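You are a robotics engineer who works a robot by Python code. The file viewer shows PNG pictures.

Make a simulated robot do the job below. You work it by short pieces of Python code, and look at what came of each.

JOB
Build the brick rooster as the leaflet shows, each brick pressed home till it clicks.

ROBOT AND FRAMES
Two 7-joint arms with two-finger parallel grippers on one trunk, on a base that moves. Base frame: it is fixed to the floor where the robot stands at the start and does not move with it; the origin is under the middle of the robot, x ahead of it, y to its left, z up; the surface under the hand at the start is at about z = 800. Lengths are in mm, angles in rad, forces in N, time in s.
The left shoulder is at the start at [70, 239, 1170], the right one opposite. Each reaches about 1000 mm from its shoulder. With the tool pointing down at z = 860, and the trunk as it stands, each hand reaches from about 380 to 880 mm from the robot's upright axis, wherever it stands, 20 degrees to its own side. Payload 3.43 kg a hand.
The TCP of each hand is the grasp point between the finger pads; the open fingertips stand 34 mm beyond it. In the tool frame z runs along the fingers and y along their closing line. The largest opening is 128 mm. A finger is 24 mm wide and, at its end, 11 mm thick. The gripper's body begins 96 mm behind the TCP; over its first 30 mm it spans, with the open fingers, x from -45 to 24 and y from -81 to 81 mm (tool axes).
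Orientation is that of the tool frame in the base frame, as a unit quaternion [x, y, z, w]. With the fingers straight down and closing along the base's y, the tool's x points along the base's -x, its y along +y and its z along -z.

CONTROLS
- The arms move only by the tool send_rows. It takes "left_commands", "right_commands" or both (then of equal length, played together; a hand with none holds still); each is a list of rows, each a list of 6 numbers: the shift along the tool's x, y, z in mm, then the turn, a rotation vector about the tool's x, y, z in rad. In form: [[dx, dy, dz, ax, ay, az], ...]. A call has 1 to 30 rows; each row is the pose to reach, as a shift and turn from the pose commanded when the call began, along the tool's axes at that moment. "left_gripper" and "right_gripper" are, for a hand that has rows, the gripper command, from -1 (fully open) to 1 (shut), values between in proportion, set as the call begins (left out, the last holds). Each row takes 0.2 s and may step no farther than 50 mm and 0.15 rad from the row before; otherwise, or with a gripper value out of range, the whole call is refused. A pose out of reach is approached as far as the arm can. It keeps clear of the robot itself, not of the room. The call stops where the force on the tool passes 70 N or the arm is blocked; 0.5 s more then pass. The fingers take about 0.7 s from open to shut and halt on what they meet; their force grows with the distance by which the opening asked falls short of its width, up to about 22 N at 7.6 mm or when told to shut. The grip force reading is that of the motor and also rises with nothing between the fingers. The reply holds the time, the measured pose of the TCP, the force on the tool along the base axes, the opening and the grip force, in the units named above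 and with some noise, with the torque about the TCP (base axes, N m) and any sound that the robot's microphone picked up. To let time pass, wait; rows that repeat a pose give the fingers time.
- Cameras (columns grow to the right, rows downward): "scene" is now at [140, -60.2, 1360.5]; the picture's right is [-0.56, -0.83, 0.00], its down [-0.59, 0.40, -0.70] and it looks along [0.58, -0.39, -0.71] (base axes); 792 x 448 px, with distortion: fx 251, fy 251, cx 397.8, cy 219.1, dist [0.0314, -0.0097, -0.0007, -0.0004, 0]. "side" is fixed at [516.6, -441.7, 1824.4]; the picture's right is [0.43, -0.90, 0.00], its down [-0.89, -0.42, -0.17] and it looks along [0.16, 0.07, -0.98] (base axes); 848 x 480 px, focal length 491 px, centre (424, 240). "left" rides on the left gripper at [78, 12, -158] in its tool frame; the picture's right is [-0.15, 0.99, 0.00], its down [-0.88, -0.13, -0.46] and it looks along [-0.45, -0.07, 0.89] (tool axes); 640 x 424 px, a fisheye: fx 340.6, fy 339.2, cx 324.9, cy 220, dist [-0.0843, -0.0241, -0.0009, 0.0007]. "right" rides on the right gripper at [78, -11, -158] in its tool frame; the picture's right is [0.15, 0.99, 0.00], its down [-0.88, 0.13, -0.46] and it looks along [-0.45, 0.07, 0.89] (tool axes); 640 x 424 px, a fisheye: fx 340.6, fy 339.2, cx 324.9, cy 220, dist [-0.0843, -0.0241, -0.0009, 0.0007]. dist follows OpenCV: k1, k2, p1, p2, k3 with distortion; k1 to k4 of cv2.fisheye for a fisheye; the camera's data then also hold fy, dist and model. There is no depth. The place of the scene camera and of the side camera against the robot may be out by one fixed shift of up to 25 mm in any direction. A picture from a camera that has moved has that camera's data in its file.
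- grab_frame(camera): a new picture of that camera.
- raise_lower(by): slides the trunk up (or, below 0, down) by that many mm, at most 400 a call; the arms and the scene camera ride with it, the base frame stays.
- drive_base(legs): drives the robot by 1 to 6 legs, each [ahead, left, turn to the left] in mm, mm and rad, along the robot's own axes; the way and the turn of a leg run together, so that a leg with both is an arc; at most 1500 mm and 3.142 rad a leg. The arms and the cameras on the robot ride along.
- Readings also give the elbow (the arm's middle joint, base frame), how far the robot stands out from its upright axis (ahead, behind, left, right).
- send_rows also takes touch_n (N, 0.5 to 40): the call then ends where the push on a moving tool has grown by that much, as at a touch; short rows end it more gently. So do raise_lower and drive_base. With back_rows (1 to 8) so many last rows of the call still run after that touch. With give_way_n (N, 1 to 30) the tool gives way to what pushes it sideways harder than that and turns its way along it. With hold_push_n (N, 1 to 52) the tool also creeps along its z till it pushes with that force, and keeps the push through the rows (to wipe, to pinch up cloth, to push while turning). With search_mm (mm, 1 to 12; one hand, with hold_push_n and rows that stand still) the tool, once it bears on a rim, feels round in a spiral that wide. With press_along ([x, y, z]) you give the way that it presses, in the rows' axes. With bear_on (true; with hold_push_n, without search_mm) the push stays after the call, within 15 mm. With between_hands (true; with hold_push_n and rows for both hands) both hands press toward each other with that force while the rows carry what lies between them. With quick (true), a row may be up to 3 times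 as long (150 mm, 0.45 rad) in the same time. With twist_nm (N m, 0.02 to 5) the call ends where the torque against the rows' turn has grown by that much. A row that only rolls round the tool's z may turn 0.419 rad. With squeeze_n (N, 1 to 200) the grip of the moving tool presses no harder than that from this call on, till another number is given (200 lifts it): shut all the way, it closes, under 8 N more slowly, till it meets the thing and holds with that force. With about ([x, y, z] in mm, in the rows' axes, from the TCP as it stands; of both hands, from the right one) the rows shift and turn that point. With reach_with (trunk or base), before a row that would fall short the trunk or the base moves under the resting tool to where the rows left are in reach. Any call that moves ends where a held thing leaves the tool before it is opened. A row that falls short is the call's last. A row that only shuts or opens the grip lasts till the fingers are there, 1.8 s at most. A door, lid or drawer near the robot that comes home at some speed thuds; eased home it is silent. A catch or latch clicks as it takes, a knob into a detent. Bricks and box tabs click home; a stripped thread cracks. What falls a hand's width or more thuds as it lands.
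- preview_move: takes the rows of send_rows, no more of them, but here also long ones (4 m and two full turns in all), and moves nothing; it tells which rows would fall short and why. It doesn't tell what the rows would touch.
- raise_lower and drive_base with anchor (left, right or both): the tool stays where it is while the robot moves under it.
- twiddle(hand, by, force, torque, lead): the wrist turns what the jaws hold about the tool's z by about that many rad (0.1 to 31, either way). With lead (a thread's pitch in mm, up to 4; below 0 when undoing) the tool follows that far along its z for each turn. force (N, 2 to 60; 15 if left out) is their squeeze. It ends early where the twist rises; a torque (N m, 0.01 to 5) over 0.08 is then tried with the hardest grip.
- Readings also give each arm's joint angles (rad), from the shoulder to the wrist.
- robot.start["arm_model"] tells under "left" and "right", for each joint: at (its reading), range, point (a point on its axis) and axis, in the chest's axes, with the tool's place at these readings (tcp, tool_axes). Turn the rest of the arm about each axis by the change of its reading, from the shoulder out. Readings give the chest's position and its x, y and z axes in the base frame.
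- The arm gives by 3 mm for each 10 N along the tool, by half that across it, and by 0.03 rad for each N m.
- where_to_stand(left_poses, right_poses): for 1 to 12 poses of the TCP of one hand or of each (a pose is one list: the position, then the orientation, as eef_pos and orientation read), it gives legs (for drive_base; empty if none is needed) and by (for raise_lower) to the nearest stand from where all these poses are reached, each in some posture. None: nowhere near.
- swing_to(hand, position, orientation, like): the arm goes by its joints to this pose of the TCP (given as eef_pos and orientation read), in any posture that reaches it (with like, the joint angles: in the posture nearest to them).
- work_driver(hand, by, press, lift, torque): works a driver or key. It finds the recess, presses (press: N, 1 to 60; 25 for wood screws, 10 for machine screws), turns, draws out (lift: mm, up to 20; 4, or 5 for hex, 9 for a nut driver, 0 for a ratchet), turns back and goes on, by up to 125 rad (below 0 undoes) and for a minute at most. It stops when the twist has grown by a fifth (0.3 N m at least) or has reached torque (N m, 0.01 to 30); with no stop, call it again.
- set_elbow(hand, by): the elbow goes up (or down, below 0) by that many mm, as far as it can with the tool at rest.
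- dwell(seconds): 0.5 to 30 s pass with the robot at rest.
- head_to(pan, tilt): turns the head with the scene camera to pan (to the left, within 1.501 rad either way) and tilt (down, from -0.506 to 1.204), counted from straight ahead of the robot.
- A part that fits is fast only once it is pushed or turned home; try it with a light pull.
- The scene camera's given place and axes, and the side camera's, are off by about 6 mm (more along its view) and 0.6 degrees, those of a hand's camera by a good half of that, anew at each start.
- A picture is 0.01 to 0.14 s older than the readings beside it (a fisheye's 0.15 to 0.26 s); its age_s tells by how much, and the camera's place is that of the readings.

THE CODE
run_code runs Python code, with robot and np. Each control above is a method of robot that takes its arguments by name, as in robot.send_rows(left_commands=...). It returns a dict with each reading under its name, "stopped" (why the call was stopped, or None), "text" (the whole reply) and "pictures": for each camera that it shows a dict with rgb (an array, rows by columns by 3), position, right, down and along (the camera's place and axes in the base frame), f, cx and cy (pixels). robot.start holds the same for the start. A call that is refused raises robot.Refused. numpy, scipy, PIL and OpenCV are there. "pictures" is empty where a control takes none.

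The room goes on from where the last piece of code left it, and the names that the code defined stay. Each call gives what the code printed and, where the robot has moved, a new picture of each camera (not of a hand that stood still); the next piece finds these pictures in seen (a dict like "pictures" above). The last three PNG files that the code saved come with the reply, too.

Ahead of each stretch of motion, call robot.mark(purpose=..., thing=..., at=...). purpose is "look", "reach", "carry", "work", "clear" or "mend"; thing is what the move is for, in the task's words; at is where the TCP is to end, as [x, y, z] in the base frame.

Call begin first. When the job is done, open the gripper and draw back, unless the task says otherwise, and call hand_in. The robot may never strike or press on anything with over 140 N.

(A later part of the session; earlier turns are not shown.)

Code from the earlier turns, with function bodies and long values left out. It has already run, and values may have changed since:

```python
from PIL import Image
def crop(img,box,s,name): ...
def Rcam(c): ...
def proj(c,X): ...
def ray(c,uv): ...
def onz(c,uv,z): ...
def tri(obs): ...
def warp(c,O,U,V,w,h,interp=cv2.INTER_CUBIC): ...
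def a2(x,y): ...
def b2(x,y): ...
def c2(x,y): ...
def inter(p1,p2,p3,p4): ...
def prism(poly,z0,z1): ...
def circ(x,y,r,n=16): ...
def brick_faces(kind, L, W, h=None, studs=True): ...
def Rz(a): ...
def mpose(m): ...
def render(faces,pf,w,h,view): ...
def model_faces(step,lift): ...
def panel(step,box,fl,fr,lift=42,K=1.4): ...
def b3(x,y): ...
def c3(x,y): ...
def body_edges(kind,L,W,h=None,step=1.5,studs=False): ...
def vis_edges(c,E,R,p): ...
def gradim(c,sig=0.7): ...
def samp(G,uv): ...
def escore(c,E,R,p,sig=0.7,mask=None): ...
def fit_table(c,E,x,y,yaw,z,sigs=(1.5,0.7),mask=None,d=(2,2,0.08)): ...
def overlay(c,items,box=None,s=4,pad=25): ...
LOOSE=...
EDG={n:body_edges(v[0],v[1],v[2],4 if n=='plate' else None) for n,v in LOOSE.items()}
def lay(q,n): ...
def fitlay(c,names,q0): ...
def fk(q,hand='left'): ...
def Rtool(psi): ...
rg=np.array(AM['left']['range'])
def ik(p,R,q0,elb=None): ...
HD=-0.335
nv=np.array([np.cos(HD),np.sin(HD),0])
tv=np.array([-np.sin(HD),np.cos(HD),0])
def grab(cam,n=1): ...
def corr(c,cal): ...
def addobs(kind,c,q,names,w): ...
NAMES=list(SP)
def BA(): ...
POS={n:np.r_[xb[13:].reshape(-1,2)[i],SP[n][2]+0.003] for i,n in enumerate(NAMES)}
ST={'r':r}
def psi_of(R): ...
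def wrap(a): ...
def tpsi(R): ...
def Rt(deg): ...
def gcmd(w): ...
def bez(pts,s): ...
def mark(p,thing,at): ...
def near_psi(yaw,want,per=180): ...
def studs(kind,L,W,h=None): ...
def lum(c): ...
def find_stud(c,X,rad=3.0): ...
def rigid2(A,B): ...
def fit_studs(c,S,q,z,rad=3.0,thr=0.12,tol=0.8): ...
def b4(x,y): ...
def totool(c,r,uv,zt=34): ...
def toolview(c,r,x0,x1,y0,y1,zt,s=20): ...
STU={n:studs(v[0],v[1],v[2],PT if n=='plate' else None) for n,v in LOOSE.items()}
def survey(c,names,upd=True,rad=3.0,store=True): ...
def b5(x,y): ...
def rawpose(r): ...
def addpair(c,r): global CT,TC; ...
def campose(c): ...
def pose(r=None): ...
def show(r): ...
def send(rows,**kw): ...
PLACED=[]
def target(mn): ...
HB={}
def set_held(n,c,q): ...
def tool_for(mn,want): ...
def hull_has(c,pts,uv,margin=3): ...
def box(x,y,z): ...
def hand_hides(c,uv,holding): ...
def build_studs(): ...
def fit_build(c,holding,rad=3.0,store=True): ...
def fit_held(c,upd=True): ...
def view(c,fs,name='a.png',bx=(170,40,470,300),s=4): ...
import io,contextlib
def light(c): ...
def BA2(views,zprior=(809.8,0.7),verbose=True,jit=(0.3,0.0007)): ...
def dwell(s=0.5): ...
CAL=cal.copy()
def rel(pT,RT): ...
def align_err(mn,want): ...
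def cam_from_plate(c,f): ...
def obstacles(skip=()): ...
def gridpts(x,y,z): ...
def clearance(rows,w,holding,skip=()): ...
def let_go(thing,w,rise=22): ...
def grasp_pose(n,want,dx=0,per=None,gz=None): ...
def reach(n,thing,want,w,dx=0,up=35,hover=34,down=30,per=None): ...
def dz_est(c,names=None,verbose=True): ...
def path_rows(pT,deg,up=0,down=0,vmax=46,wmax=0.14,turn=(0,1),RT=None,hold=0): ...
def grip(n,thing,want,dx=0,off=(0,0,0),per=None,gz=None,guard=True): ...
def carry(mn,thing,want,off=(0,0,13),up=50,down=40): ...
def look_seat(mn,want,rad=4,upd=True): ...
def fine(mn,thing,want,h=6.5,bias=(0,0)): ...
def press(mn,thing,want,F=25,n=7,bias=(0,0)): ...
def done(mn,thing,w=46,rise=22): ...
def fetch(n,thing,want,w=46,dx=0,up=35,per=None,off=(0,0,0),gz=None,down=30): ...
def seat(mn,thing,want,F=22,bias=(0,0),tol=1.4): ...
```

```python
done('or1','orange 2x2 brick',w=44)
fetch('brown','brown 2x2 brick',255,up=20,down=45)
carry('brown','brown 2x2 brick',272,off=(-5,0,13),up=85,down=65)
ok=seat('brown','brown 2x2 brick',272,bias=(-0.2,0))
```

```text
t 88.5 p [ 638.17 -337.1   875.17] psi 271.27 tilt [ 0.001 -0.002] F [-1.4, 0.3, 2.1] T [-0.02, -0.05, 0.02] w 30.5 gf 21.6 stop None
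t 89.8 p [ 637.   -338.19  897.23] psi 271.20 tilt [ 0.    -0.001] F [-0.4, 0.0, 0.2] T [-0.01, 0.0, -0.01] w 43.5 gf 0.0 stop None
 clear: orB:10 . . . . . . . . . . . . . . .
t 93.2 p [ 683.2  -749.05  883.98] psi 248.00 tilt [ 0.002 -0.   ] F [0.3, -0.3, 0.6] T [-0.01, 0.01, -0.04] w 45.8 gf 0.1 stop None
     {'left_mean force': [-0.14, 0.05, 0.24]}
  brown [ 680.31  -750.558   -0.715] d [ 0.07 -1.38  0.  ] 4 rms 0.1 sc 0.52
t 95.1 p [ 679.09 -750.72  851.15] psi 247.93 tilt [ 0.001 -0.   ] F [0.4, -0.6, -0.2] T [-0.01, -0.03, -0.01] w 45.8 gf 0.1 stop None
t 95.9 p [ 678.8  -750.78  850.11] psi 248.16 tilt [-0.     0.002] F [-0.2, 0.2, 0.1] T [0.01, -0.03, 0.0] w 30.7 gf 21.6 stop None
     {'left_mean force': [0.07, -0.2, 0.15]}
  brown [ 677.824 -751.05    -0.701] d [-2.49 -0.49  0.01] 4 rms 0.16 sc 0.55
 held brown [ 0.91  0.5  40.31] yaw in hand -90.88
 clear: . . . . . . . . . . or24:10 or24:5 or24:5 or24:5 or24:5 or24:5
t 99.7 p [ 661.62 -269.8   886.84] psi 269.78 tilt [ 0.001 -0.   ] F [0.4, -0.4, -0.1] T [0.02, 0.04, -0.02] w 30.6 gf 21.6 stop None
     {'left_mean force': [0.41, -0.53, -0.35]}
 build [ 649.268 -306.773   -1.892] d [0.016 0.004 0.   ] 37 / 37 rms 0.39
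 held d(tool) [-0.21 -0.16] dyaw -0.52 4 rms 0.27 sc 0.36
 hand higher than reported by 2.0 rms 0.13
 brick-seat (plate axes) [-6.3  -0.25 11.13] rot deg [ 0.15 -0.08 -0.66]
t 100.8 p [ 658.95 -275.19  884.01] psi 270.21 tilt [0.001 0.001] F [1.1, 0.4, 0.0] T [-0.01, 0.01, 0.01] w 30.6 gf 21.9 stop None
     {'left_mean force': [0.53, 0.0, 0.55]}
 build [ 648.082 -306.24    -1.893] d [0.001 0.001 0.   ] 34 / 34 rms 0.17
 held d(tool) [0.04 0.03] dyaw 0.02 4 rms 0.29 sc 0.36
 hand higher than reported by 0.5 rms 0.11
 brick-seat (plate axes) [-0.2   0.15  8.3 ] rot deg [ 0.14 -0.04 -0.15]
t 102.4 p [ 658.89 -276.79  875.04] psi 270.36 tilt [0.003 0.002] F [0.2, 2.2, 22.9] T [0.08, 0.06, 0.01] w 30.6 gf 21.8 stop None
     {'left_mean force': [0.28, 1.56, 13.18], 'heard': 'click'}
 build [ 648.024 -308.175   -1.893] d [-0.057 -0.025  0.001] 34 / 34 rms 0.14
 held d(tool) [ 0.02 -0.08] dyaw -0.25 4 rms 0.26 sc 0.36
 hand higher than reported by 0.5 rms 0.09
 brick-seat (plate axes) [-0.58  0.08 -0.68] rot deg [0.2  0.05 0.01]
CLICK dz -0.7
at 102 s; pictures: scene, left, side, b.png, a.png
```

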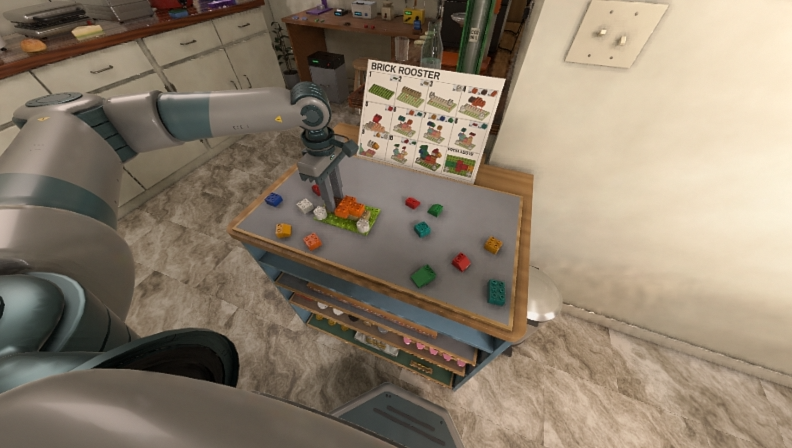

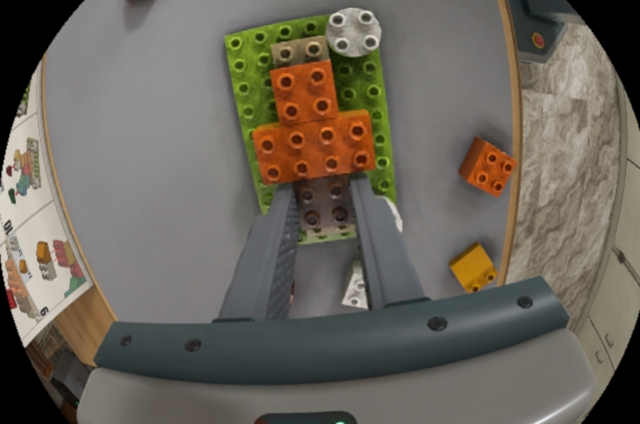

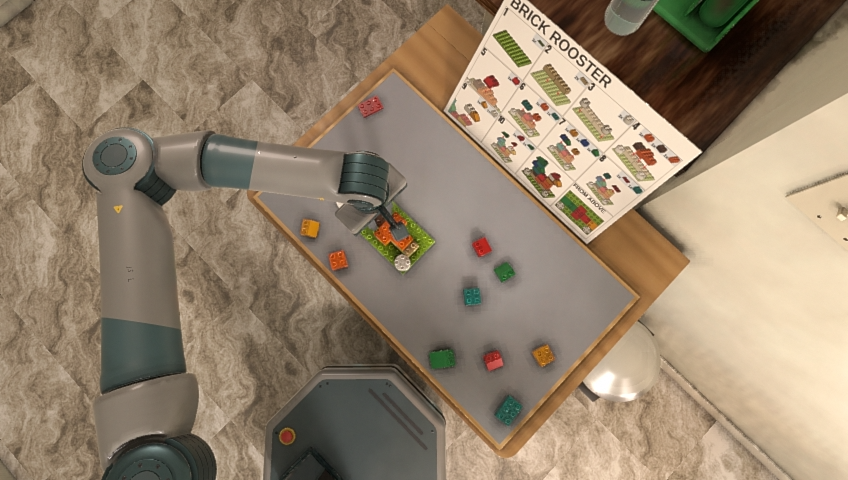

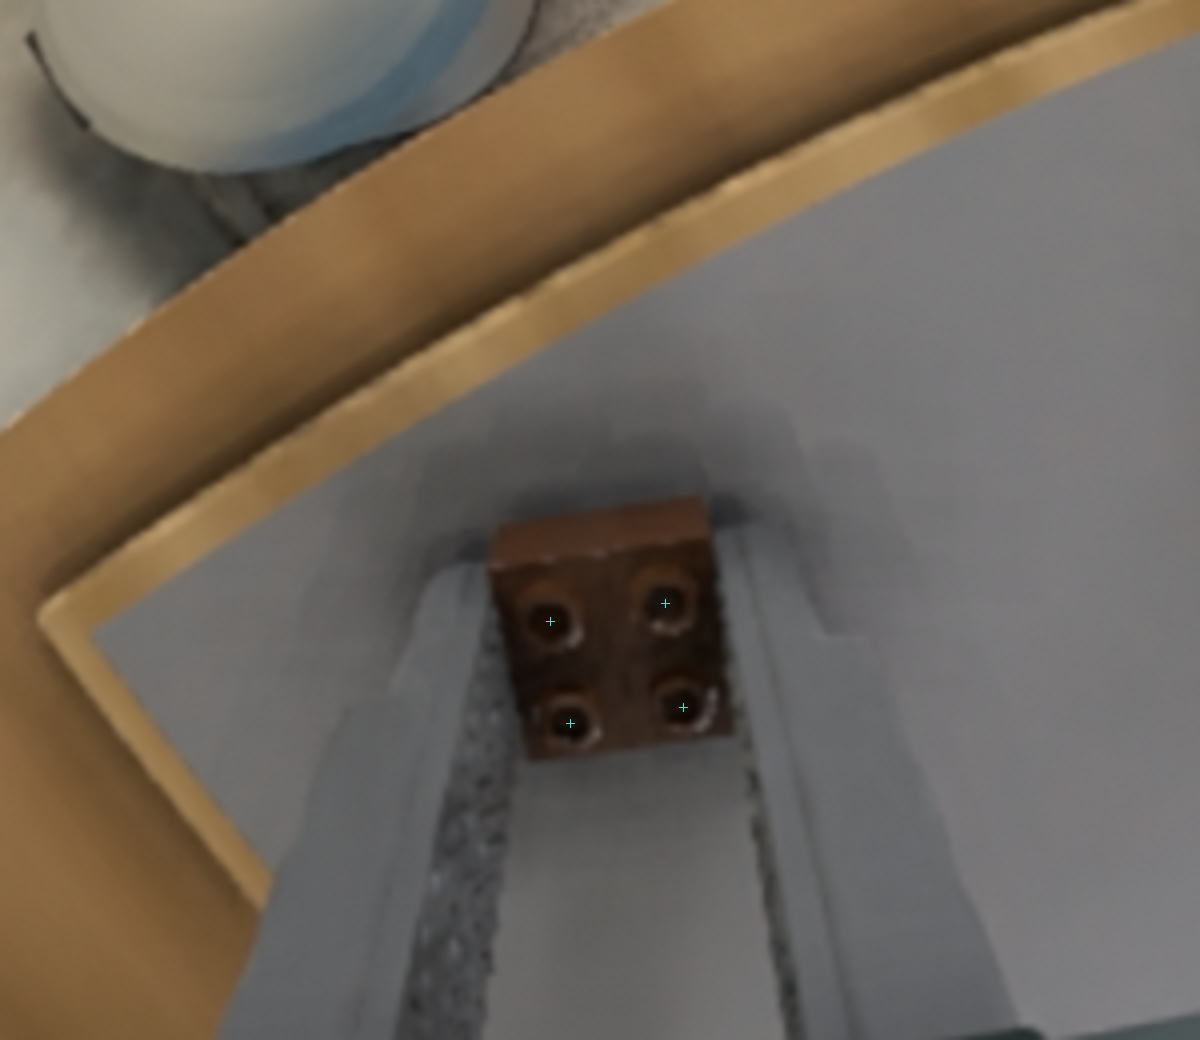

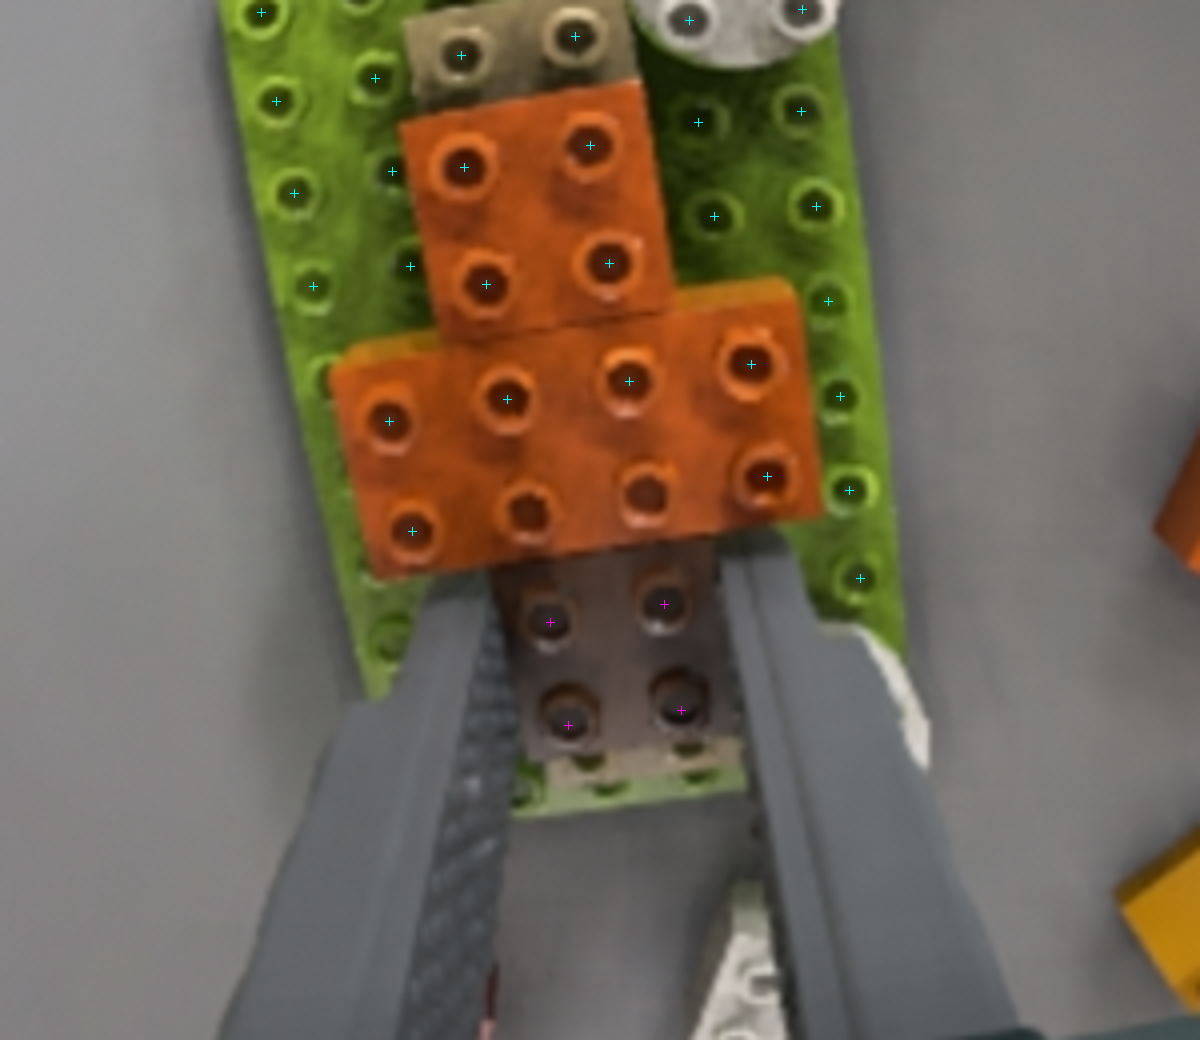

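```python
def j7(p,deg):
    r=ST['r']; Rc=np.array(r['chest axes']); pc=np.array(r['chest position'])
    Rc=Rz(-0.34).T
    q0=np.array(r['left_joint angles']); q0[6]=0
    global rg
    rg0=rg.copy(); rg=rg.copy(); rg[6]=[-9,9]
    q0[6]=-0.6+np.radians(deg-272)
    q,e=ik(Rc@(np.array(p)-pc),Rc@Rt(deg),q0); rg=rg0; return round(q[6],2),round(e,1)
for n in NAMES:
    if n in [a for a,b in PLACED] or n in('plate','brown'): continue
    y=np.degrees(POS[n][2]-HD); p=np.r_[POS[n][:2],850]
    print(n,'n,t',np.round([p@nv,p@tv]),'yaw %.0f'%y,[(round(d),j7(p,d)[0]) for d in [(y+k*180-120)%360+120 for k in (0,1)]])
print(j7(np.r_[POS['plate'][:2],950],451),j7(np.r_[POS['plate'][:2],900],181))
```

```text
rplate n,t [876. 154.] yaw -18 [(342, np.float64(-0.19)), (162, np.float64(-3.33))]
blue n,t [683. 146.] yaw -3 [(357, np.float64(0.37)), (177, np.float64(-2.77))]
redA n,t [769.  50.] yaw -23 [(337, np.float64(0.19)), (157, np.float64(-2.95))]
white n,t [692.  48.] yaw -23 [(337, np.float64(0.3)), (157, np.float64(-2.84))]
beak n,t [599.  49.] yaw -55 [(305, np.float64(-0.17)), (125, np.float64(-3.31))]
orA n,t [593. -41.] yaw -29 [(331, np.float64(0.58)), (151, np.float64(-2.56))]
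redB n,t [ 820. -233.] yaw -19 [(341, np.float64(0.73)), (161, np.float64(-2.41))]
teal22 n,t [ 732. -288.] yaw -40 [(320, np.float64(0.67)), (140, np.float64(-2.48))]
gs22 n,t [ 815. -301.] yaw 76 [(436, np.float64(2.49)), (256, np.float64(-0.65))]
gs23 n,t [ 601. -331.] yaw 143 [(143, np.float64(-2.01)), (323, np.float64(1.13))]
redC n,t [ 669. -405.] yaw -114 [(246, np.float64(-0.34)), (426, np.float64(2.8))]
yel n,t [ 749. -467.] yaw -19 [(341, np.float64(1.11)), (161, np.float64(-2.03))]
teal23 n,t [ 621. -490.] yaw 7 [(367, np.float64(1.93)), (187, np.float64(-1.21))]
(np.float64(2.6), np.float64(0.0)) (np.float64(-2.12), np.float64(0.0))
at 102 s; pictures: none, as the robot has not moved
```

```python
def square_up():
    # flat pads square a flat-sided brick; keep the measured tilt, drop the yaw noise of few studs
    if LOOSE[HB['n']][0]=='r': return
    a=np.arctan2(HB['R'][1,0],HB['R'][0,0]); d=np.round(a/(np.pi/2))*np.pi/2-a
    assert abs(d)<0.06,'brick skew in the fingers'
    ctr=STU[HB['n']].mean(0); k=HB['p']+HB['R']@ctr
    HB['R']=Rz(d)@HB['R']; HB['p']=k-HB['R']@ctr
_fit_held=fit_held; _set_held=set_held
def fit_held(c,upd=True):
    f=_fit_held(c,upd)
    if upd and f: square_up()
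    return f
def set_held(n,c,q): _set_held(n,c,q); square_up(); print('  ->',HB['p'].round(2))
done('brown','brown 2x2 brick',w=44)
fetch('redC','red slope (front wing)',246,dx=-3,up=30,down=70)
carry('wingF','red slope (front wing)',181,off=(0,0,12),up=85,down=35)
```

```text
t 103.0 p [ 658.61 -275.42  874.56] psi 270.38 tilt [0.001 0.002] F [-2.3, -0.8, 1.4] T [0.02, -0.12, 0.04] w 30.6 gf 22.3 stop None
t 104.3 p [ 659.4  -274.97  897.  ] psi 270.25 tilt [0.002 0.003] F [0.4, 0.2, 0.0] T [-0.02, 0.02, -0.01] w 44.6 gf 0.0 stop None
 clear: or24:10 . . . . . . . . . . . . . .
t 107.3 p [ 500.73 -602.31  884.93] psi 246.17 tilt [-0.005 -0.002] F [0.4, -0.7, -0.1] T [0.03, 0.01, -0.02] w 45.6 gf 0.1 stop None
     {'left_mean force': [0.35, 0.32, -0.27]}
  redC [ 499.25  -603.685   -2.339] d [ 0.51 -1.07 -0.01] 2 rms 0.01 sc 0.39
t 109.3 p [ 501.61 -601.12  849.31] psi 244.94 tilt [-0.001  0.   ] F [0.2, 0.0, -0.7] T [-0.03, -0.02, -0.01] w 45.6 gf 0.0 stop None
t 109.9 p [ 501.29 -601.17  849.36] psi 244.96 tilt [-0.002  0.002] F [0.1, 0.6, 0.4] T [-0.01, -0.02, -0.01] w 30.7 gf 22.4 stop None
     {'left_mean force': [-0.06, 0.21, -0.05]}
  redC [ 498.532 -603.395   -2.338] d [-0.72  0.29  0.  ] 2 rms 0.07 sc 0.43
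 held redC [ 3.53  0.33 39.56] yaw in hand -0.24
  -> [ 3.53  0.37 39.56]
 clear: . . . . . . . . . or24:12 or24:8 or24:7 or24:7 or24:7
t 113.2 p [ 637.22 -304.14  908.31] psi 180.86 tilt [0.002 0.002] F [0.3, -0.2, 0.1] T [-0.05, -0.03, -0.01] w 30.7 gf 22.6 stop None
     {'left_mean force': [-0.29, -0.03, 0.22]}
 build [ 648.526 -305.25    -1.896] d [-0.008  0.006 -0.   ] 31 / 31 rms 0.3
 held d(tool) [-1.33 -1.21] dyaw 5.93 2 rms 0.5 sc 0.36
Traceback (most recent call last):
  File "code27", line 29, in carry
    send(rows); look_seat(mn,want,rad=6)
                ~~~~~~~~~^^^^^^^^^^^^^^^
  File "code27", line 33, in look_seat
    fb=fit_build(c,True); fh=fit_held(c,upd); view(c,[fb,fh]); ST['fb']=fb
                             ~~~~~~~~^^^^^^^
  File "code40", line 12, in fit_held
    if upd and f: square_up()
                  ~~~~~~~~~^^
  File "code40", line 6, in square_up
    assert abs(d)<0.06,'brick skew in the fingers'
           ^^^^^^^^^^^
AssertionError: brick skew in the fingers
at 113 s; pictures: scene, left, side, a.png, b.png
```

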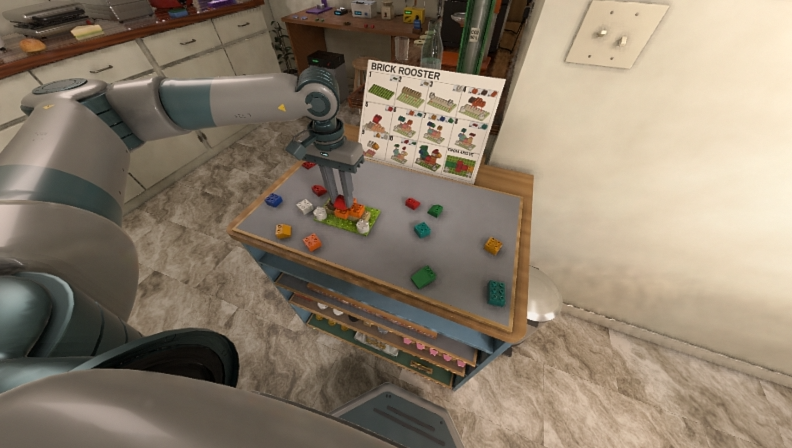

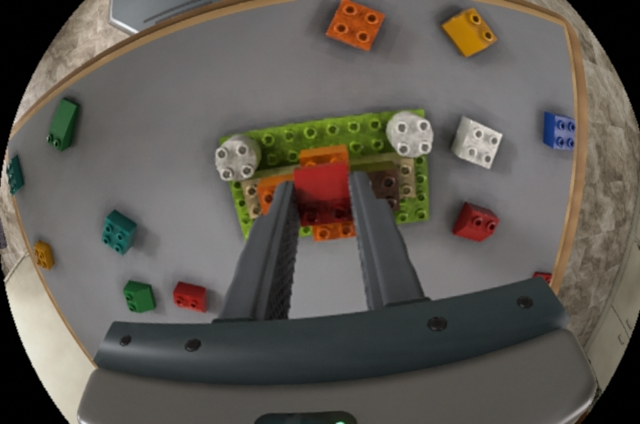

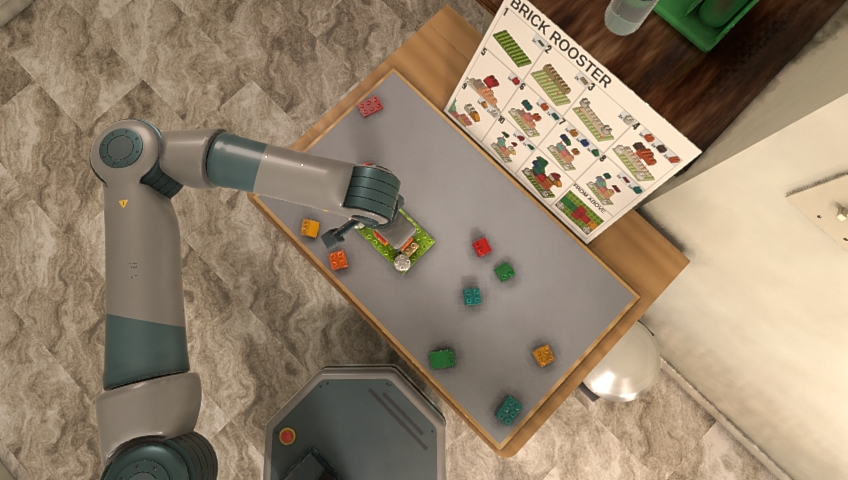

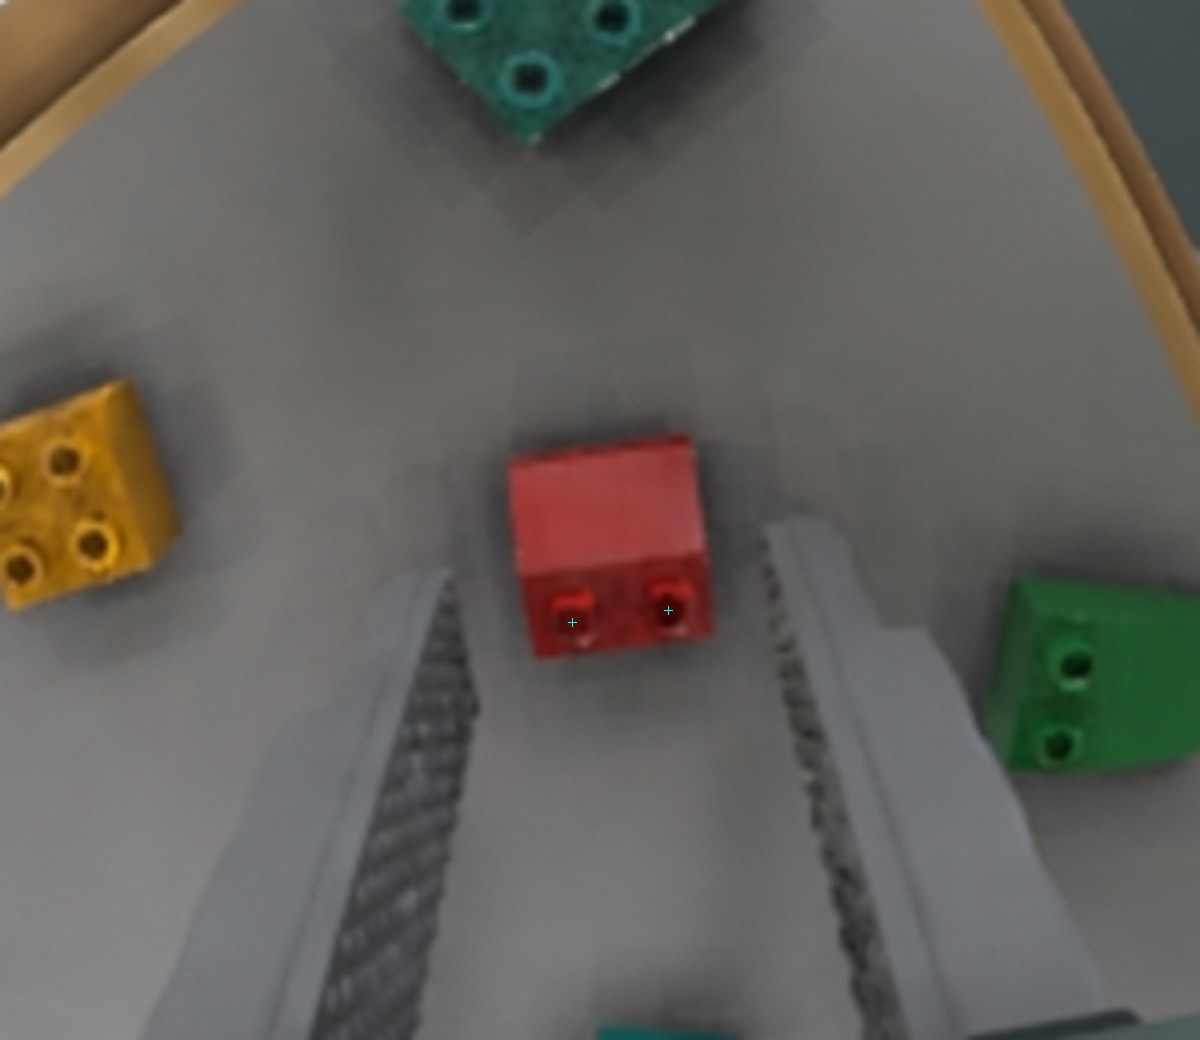

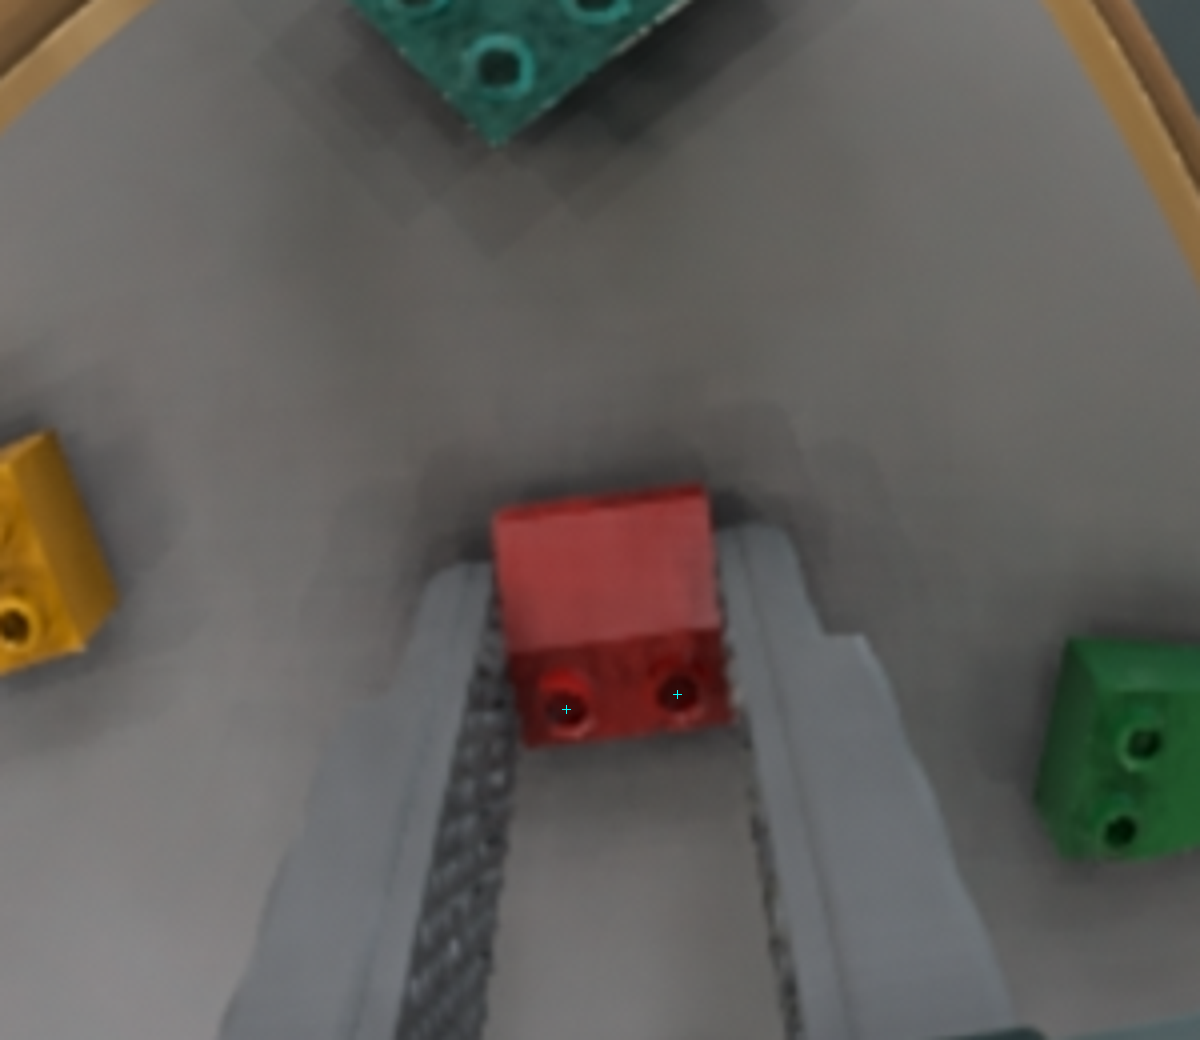

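```python
HB['p']=np.array([3.53,0.37,39.56]); HB['R']=np.diag([1.,-1,-1])
def edge_held(c,save=None):
    n=HB['n']; p,R=campose(c); cc=corr(c,CAL); E=EDG[n]; E=E[np.abs(E[:,4])>0.9]   # edges across the fingers
    if abs(HB['R'][0,0])<0.5: E=EDG[n][np.abs(EDG[n][:,3])>0.9]
    xs=np.arange(-3,3.01,0.1); s=[escore(cc,E,R@HB['R'],p+R@(HB['p']+[x,0,0])) for x in xs]; x=xs[int(np.argmax(s))]
    print(' edges: held brick x off by %.1f (score %.1f)'%(x,max(s)))
    if save: Image.fromarray(overlay(cc,[(EDG[n],R@HB['R'],p+R@HB['p'])],s=8,pad=25)).save(save)
    return x
def fit_held(c,upd=True):
    keep=dict(HB); f=_fit_held(c,False); x=edge_held(c)
    if upd and f and len(f['idx'])>=4 and f['rms']<0.3:
        with contextlib.redirect_stdout(io.StringIO()): _fit_held(c,True)
        square_up()
    return f
edge_held(ST['c'],'b.png')
e=look_seat('wingF',181)
```

```text
edges: held brick x off by 0.0 (score 7.4)
 build [ 648.524 -305.251   -1.896] d [ 0.006  0.015 -0.   ] 31 / 31 rms 0.3
 held d(tool) [-1.35 -1.19] dyaw 6.15 2 rms 0.5 sc 0.36
 edges: held brick x off by 0.0 (score 7.4)
 hand higher than reported by 0.5 rms 0.17
 brick-seat (plate axes) [ 2.11  1.44 14.14] rot deg [0.06 0.16 0.32]
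at 113 s; pictures: b.png, a.png
```

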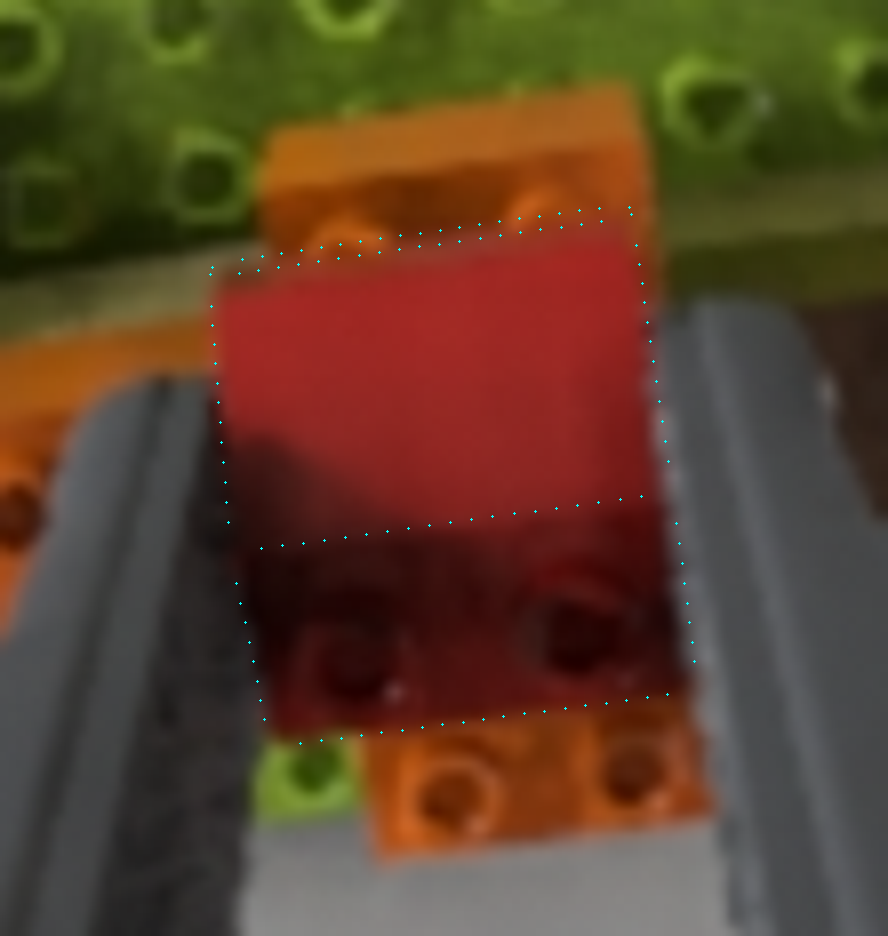

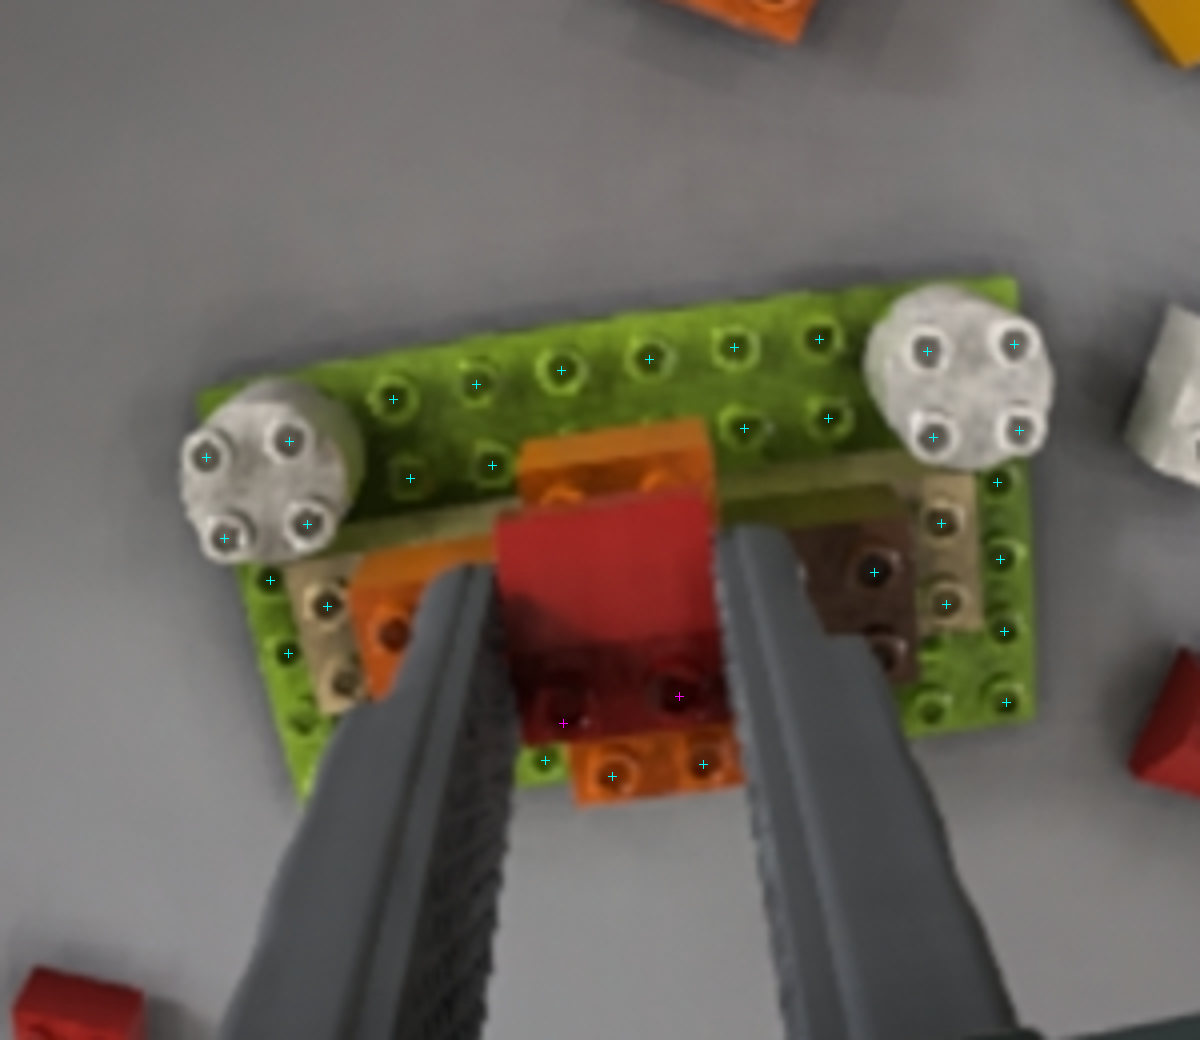

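```python
ok=seat('wingF','red slope (front wing)',181,F=21)
```

```text
t 114.3 p [ 637.08 -302.71  900.28] psi 180.28 tilt [0.002 0.002] F [0.4, -1.0, -0.1] T [0.04, 0.01, 0.0] w 30.7 gf 22.1 stop None
     {'left_mean force': [0.39, 0.24, -0.37]}
 build [ 649.24  -306.775   -1.898] d [0.002 0.002 0.   ] 29 / 30 rms 0.29
 held d(tool) [-1.52 -1.32] dyaw 7.00 2 rms 0.5 sc 0.34
 edges: held brick x off by -0.2 (score 7.6)
 hand higher than reported by 0.5 rms 0.18
 brick-seat (plate axes) [-0.43 -0.32  6.11] rot deg [ 0.04  0.16 -0.15]
t 116.0 p [ 635.31 -301.66  894.6 ] psi 180.46 tilt [0.009 0.001] F [-2.4, 2.9, 21.4] T [0.02, 0.0, 0.01] w 30.7 gf 21.9 stop None
     {'left_mean force': [-1.81, 2.47, 16.35], 'heard': 'click'}
 build [ 647.734 -305.566   -1.897] d [-0.041 -0.019 -0.   ] 29 / 30 rms 0.25
 held d(tool) [-0.77 -0.31] dyaw 1.96 2 rms 0.11 sc 0.33
 edges: held brick x off by -0.5 (score 6.0)
 hand higher than reported by -0.5 rms 0.17
 brick-seat (plate axes) [-0.25 -0.25  0.42] rot deg [ 0.45  0.23 -0.03]
CLICK dz 0.4
at 116 s; pictures: scene, left, side, a.png
```

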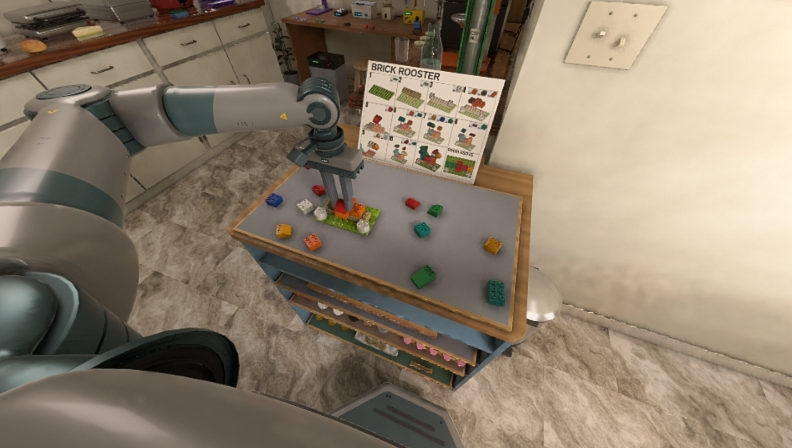

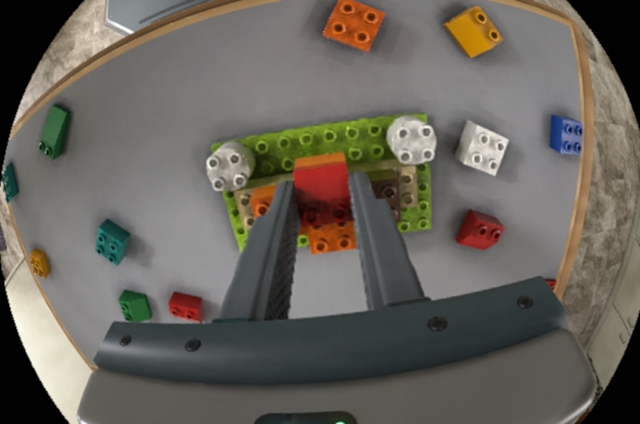

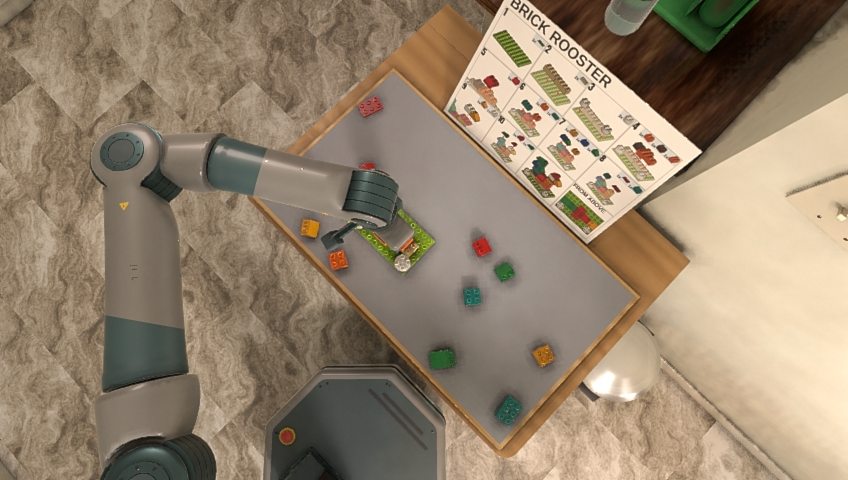

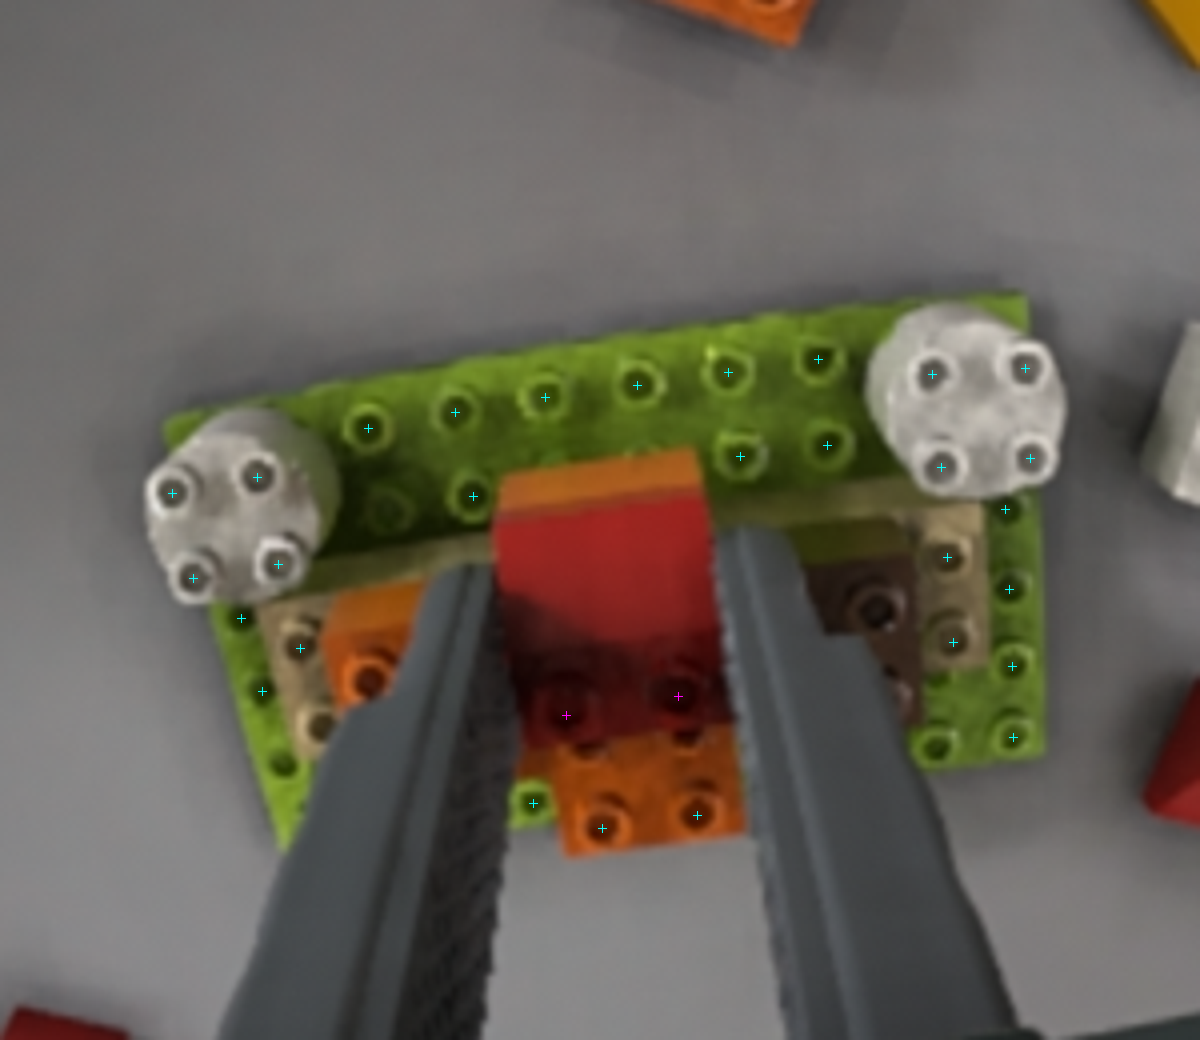

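```python
done('wingF','red slope (front wing)')
fetch('redB','red slope (back wing)',161,dx=-2.5,up=20,down=55)
carry('wingB','red slope (back wing)',181,off=(0,6,13),up=85,down=35)
```

```text
t 116.8 p [ 635.97 -302.97  894.86] psi 180.36 tilt [0.004 0.004] F [0.4, -0.2, -0.3] T [0.06, -0.05, 0.0] w 30.7 gf 22.5 stop None
t 118.1 p [ 636.97 -303.18  916.3 ] psi 180.32 tilt [0.004 0.004] F [-0.1, -0.8, 0.5] T [-0.04, 0.01, -0.03] w 45.8 gf 0.0 stop None
 clear: redC:9 . . . . . . . . . .
t 120.3 p [ 694.5  -486.98  884.26] psi 161.17 tilt [-0.004 -0.003] F [0.1, 0.3, -0.3] T [-0.02, -0.01, 0.0] w 45.8 gf 0.0 stop None
     {'left_mean force': [0.08, 0.14, 0.36]}
  redB [ 698.396 -488.234   -0.653] d [0.67 1.51 0.02] 2 rms 0.02 sc 0.59
t 122.2 p [ 696.45 -487.66  850.63] psi 161.66 tilt [-0.004 -0.004] F [-0.1, 0.3, 0.7] T [0.03, 0.02, -0.01] w 45.8 gf 0.1 stop None
t 122.7 p [ 696.12 -487.72  850.21] psi 161.68 tilt [-0.004 -0.003] F [-0.3, 0.7, 2.3] T [-0.05, -0.04, 0.01] w 30.5 gf 21.7 stop None
     {'left_mean force': [-0.03, 0.14, 0.42]}
  redB [ 697.9   -488.919   -0.652] d [-0.5  -0.69  0.  ] 2 rms 0.14 sc 0.44
 held redB [-2.18  0.33 40.4 ] yaw in hand 179.87
  -> [-2.18  0.31 40.4 ]
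 clear: . . . . redC:10 redC:6 redC:6 redC:6 redC:6 redC:6
t 125.2 p [ 667.67 -311.12  908.18] psi 180.70 tilt [0.001 0.003] F [-0.1, 0.0, -0.3] T [0.0, 0.01, -0.01] w 30.5 gf 22.3 stop None
     {'left_mean force': [-0.12, 0.29, 0.29]}
 build [ 648.403 -305.184   -1.899] d [0.001 0.006 0.   ] 42 / 43 rms 0.32
 held d(tool) [0.03 0.08] dyaw 1.00 2 rms 0.26 sc 0.41
 edges: held brick x off by -0.9 (score 7.0)
 hand higher than reported by 1.0 rms 0.14
 brick-seat (plate axes) [-1.03  6.32 13.17] rot deg [0.04 0.45 0.32]
at 125 s; pictures: scene, left, side, b.png, a.png
```

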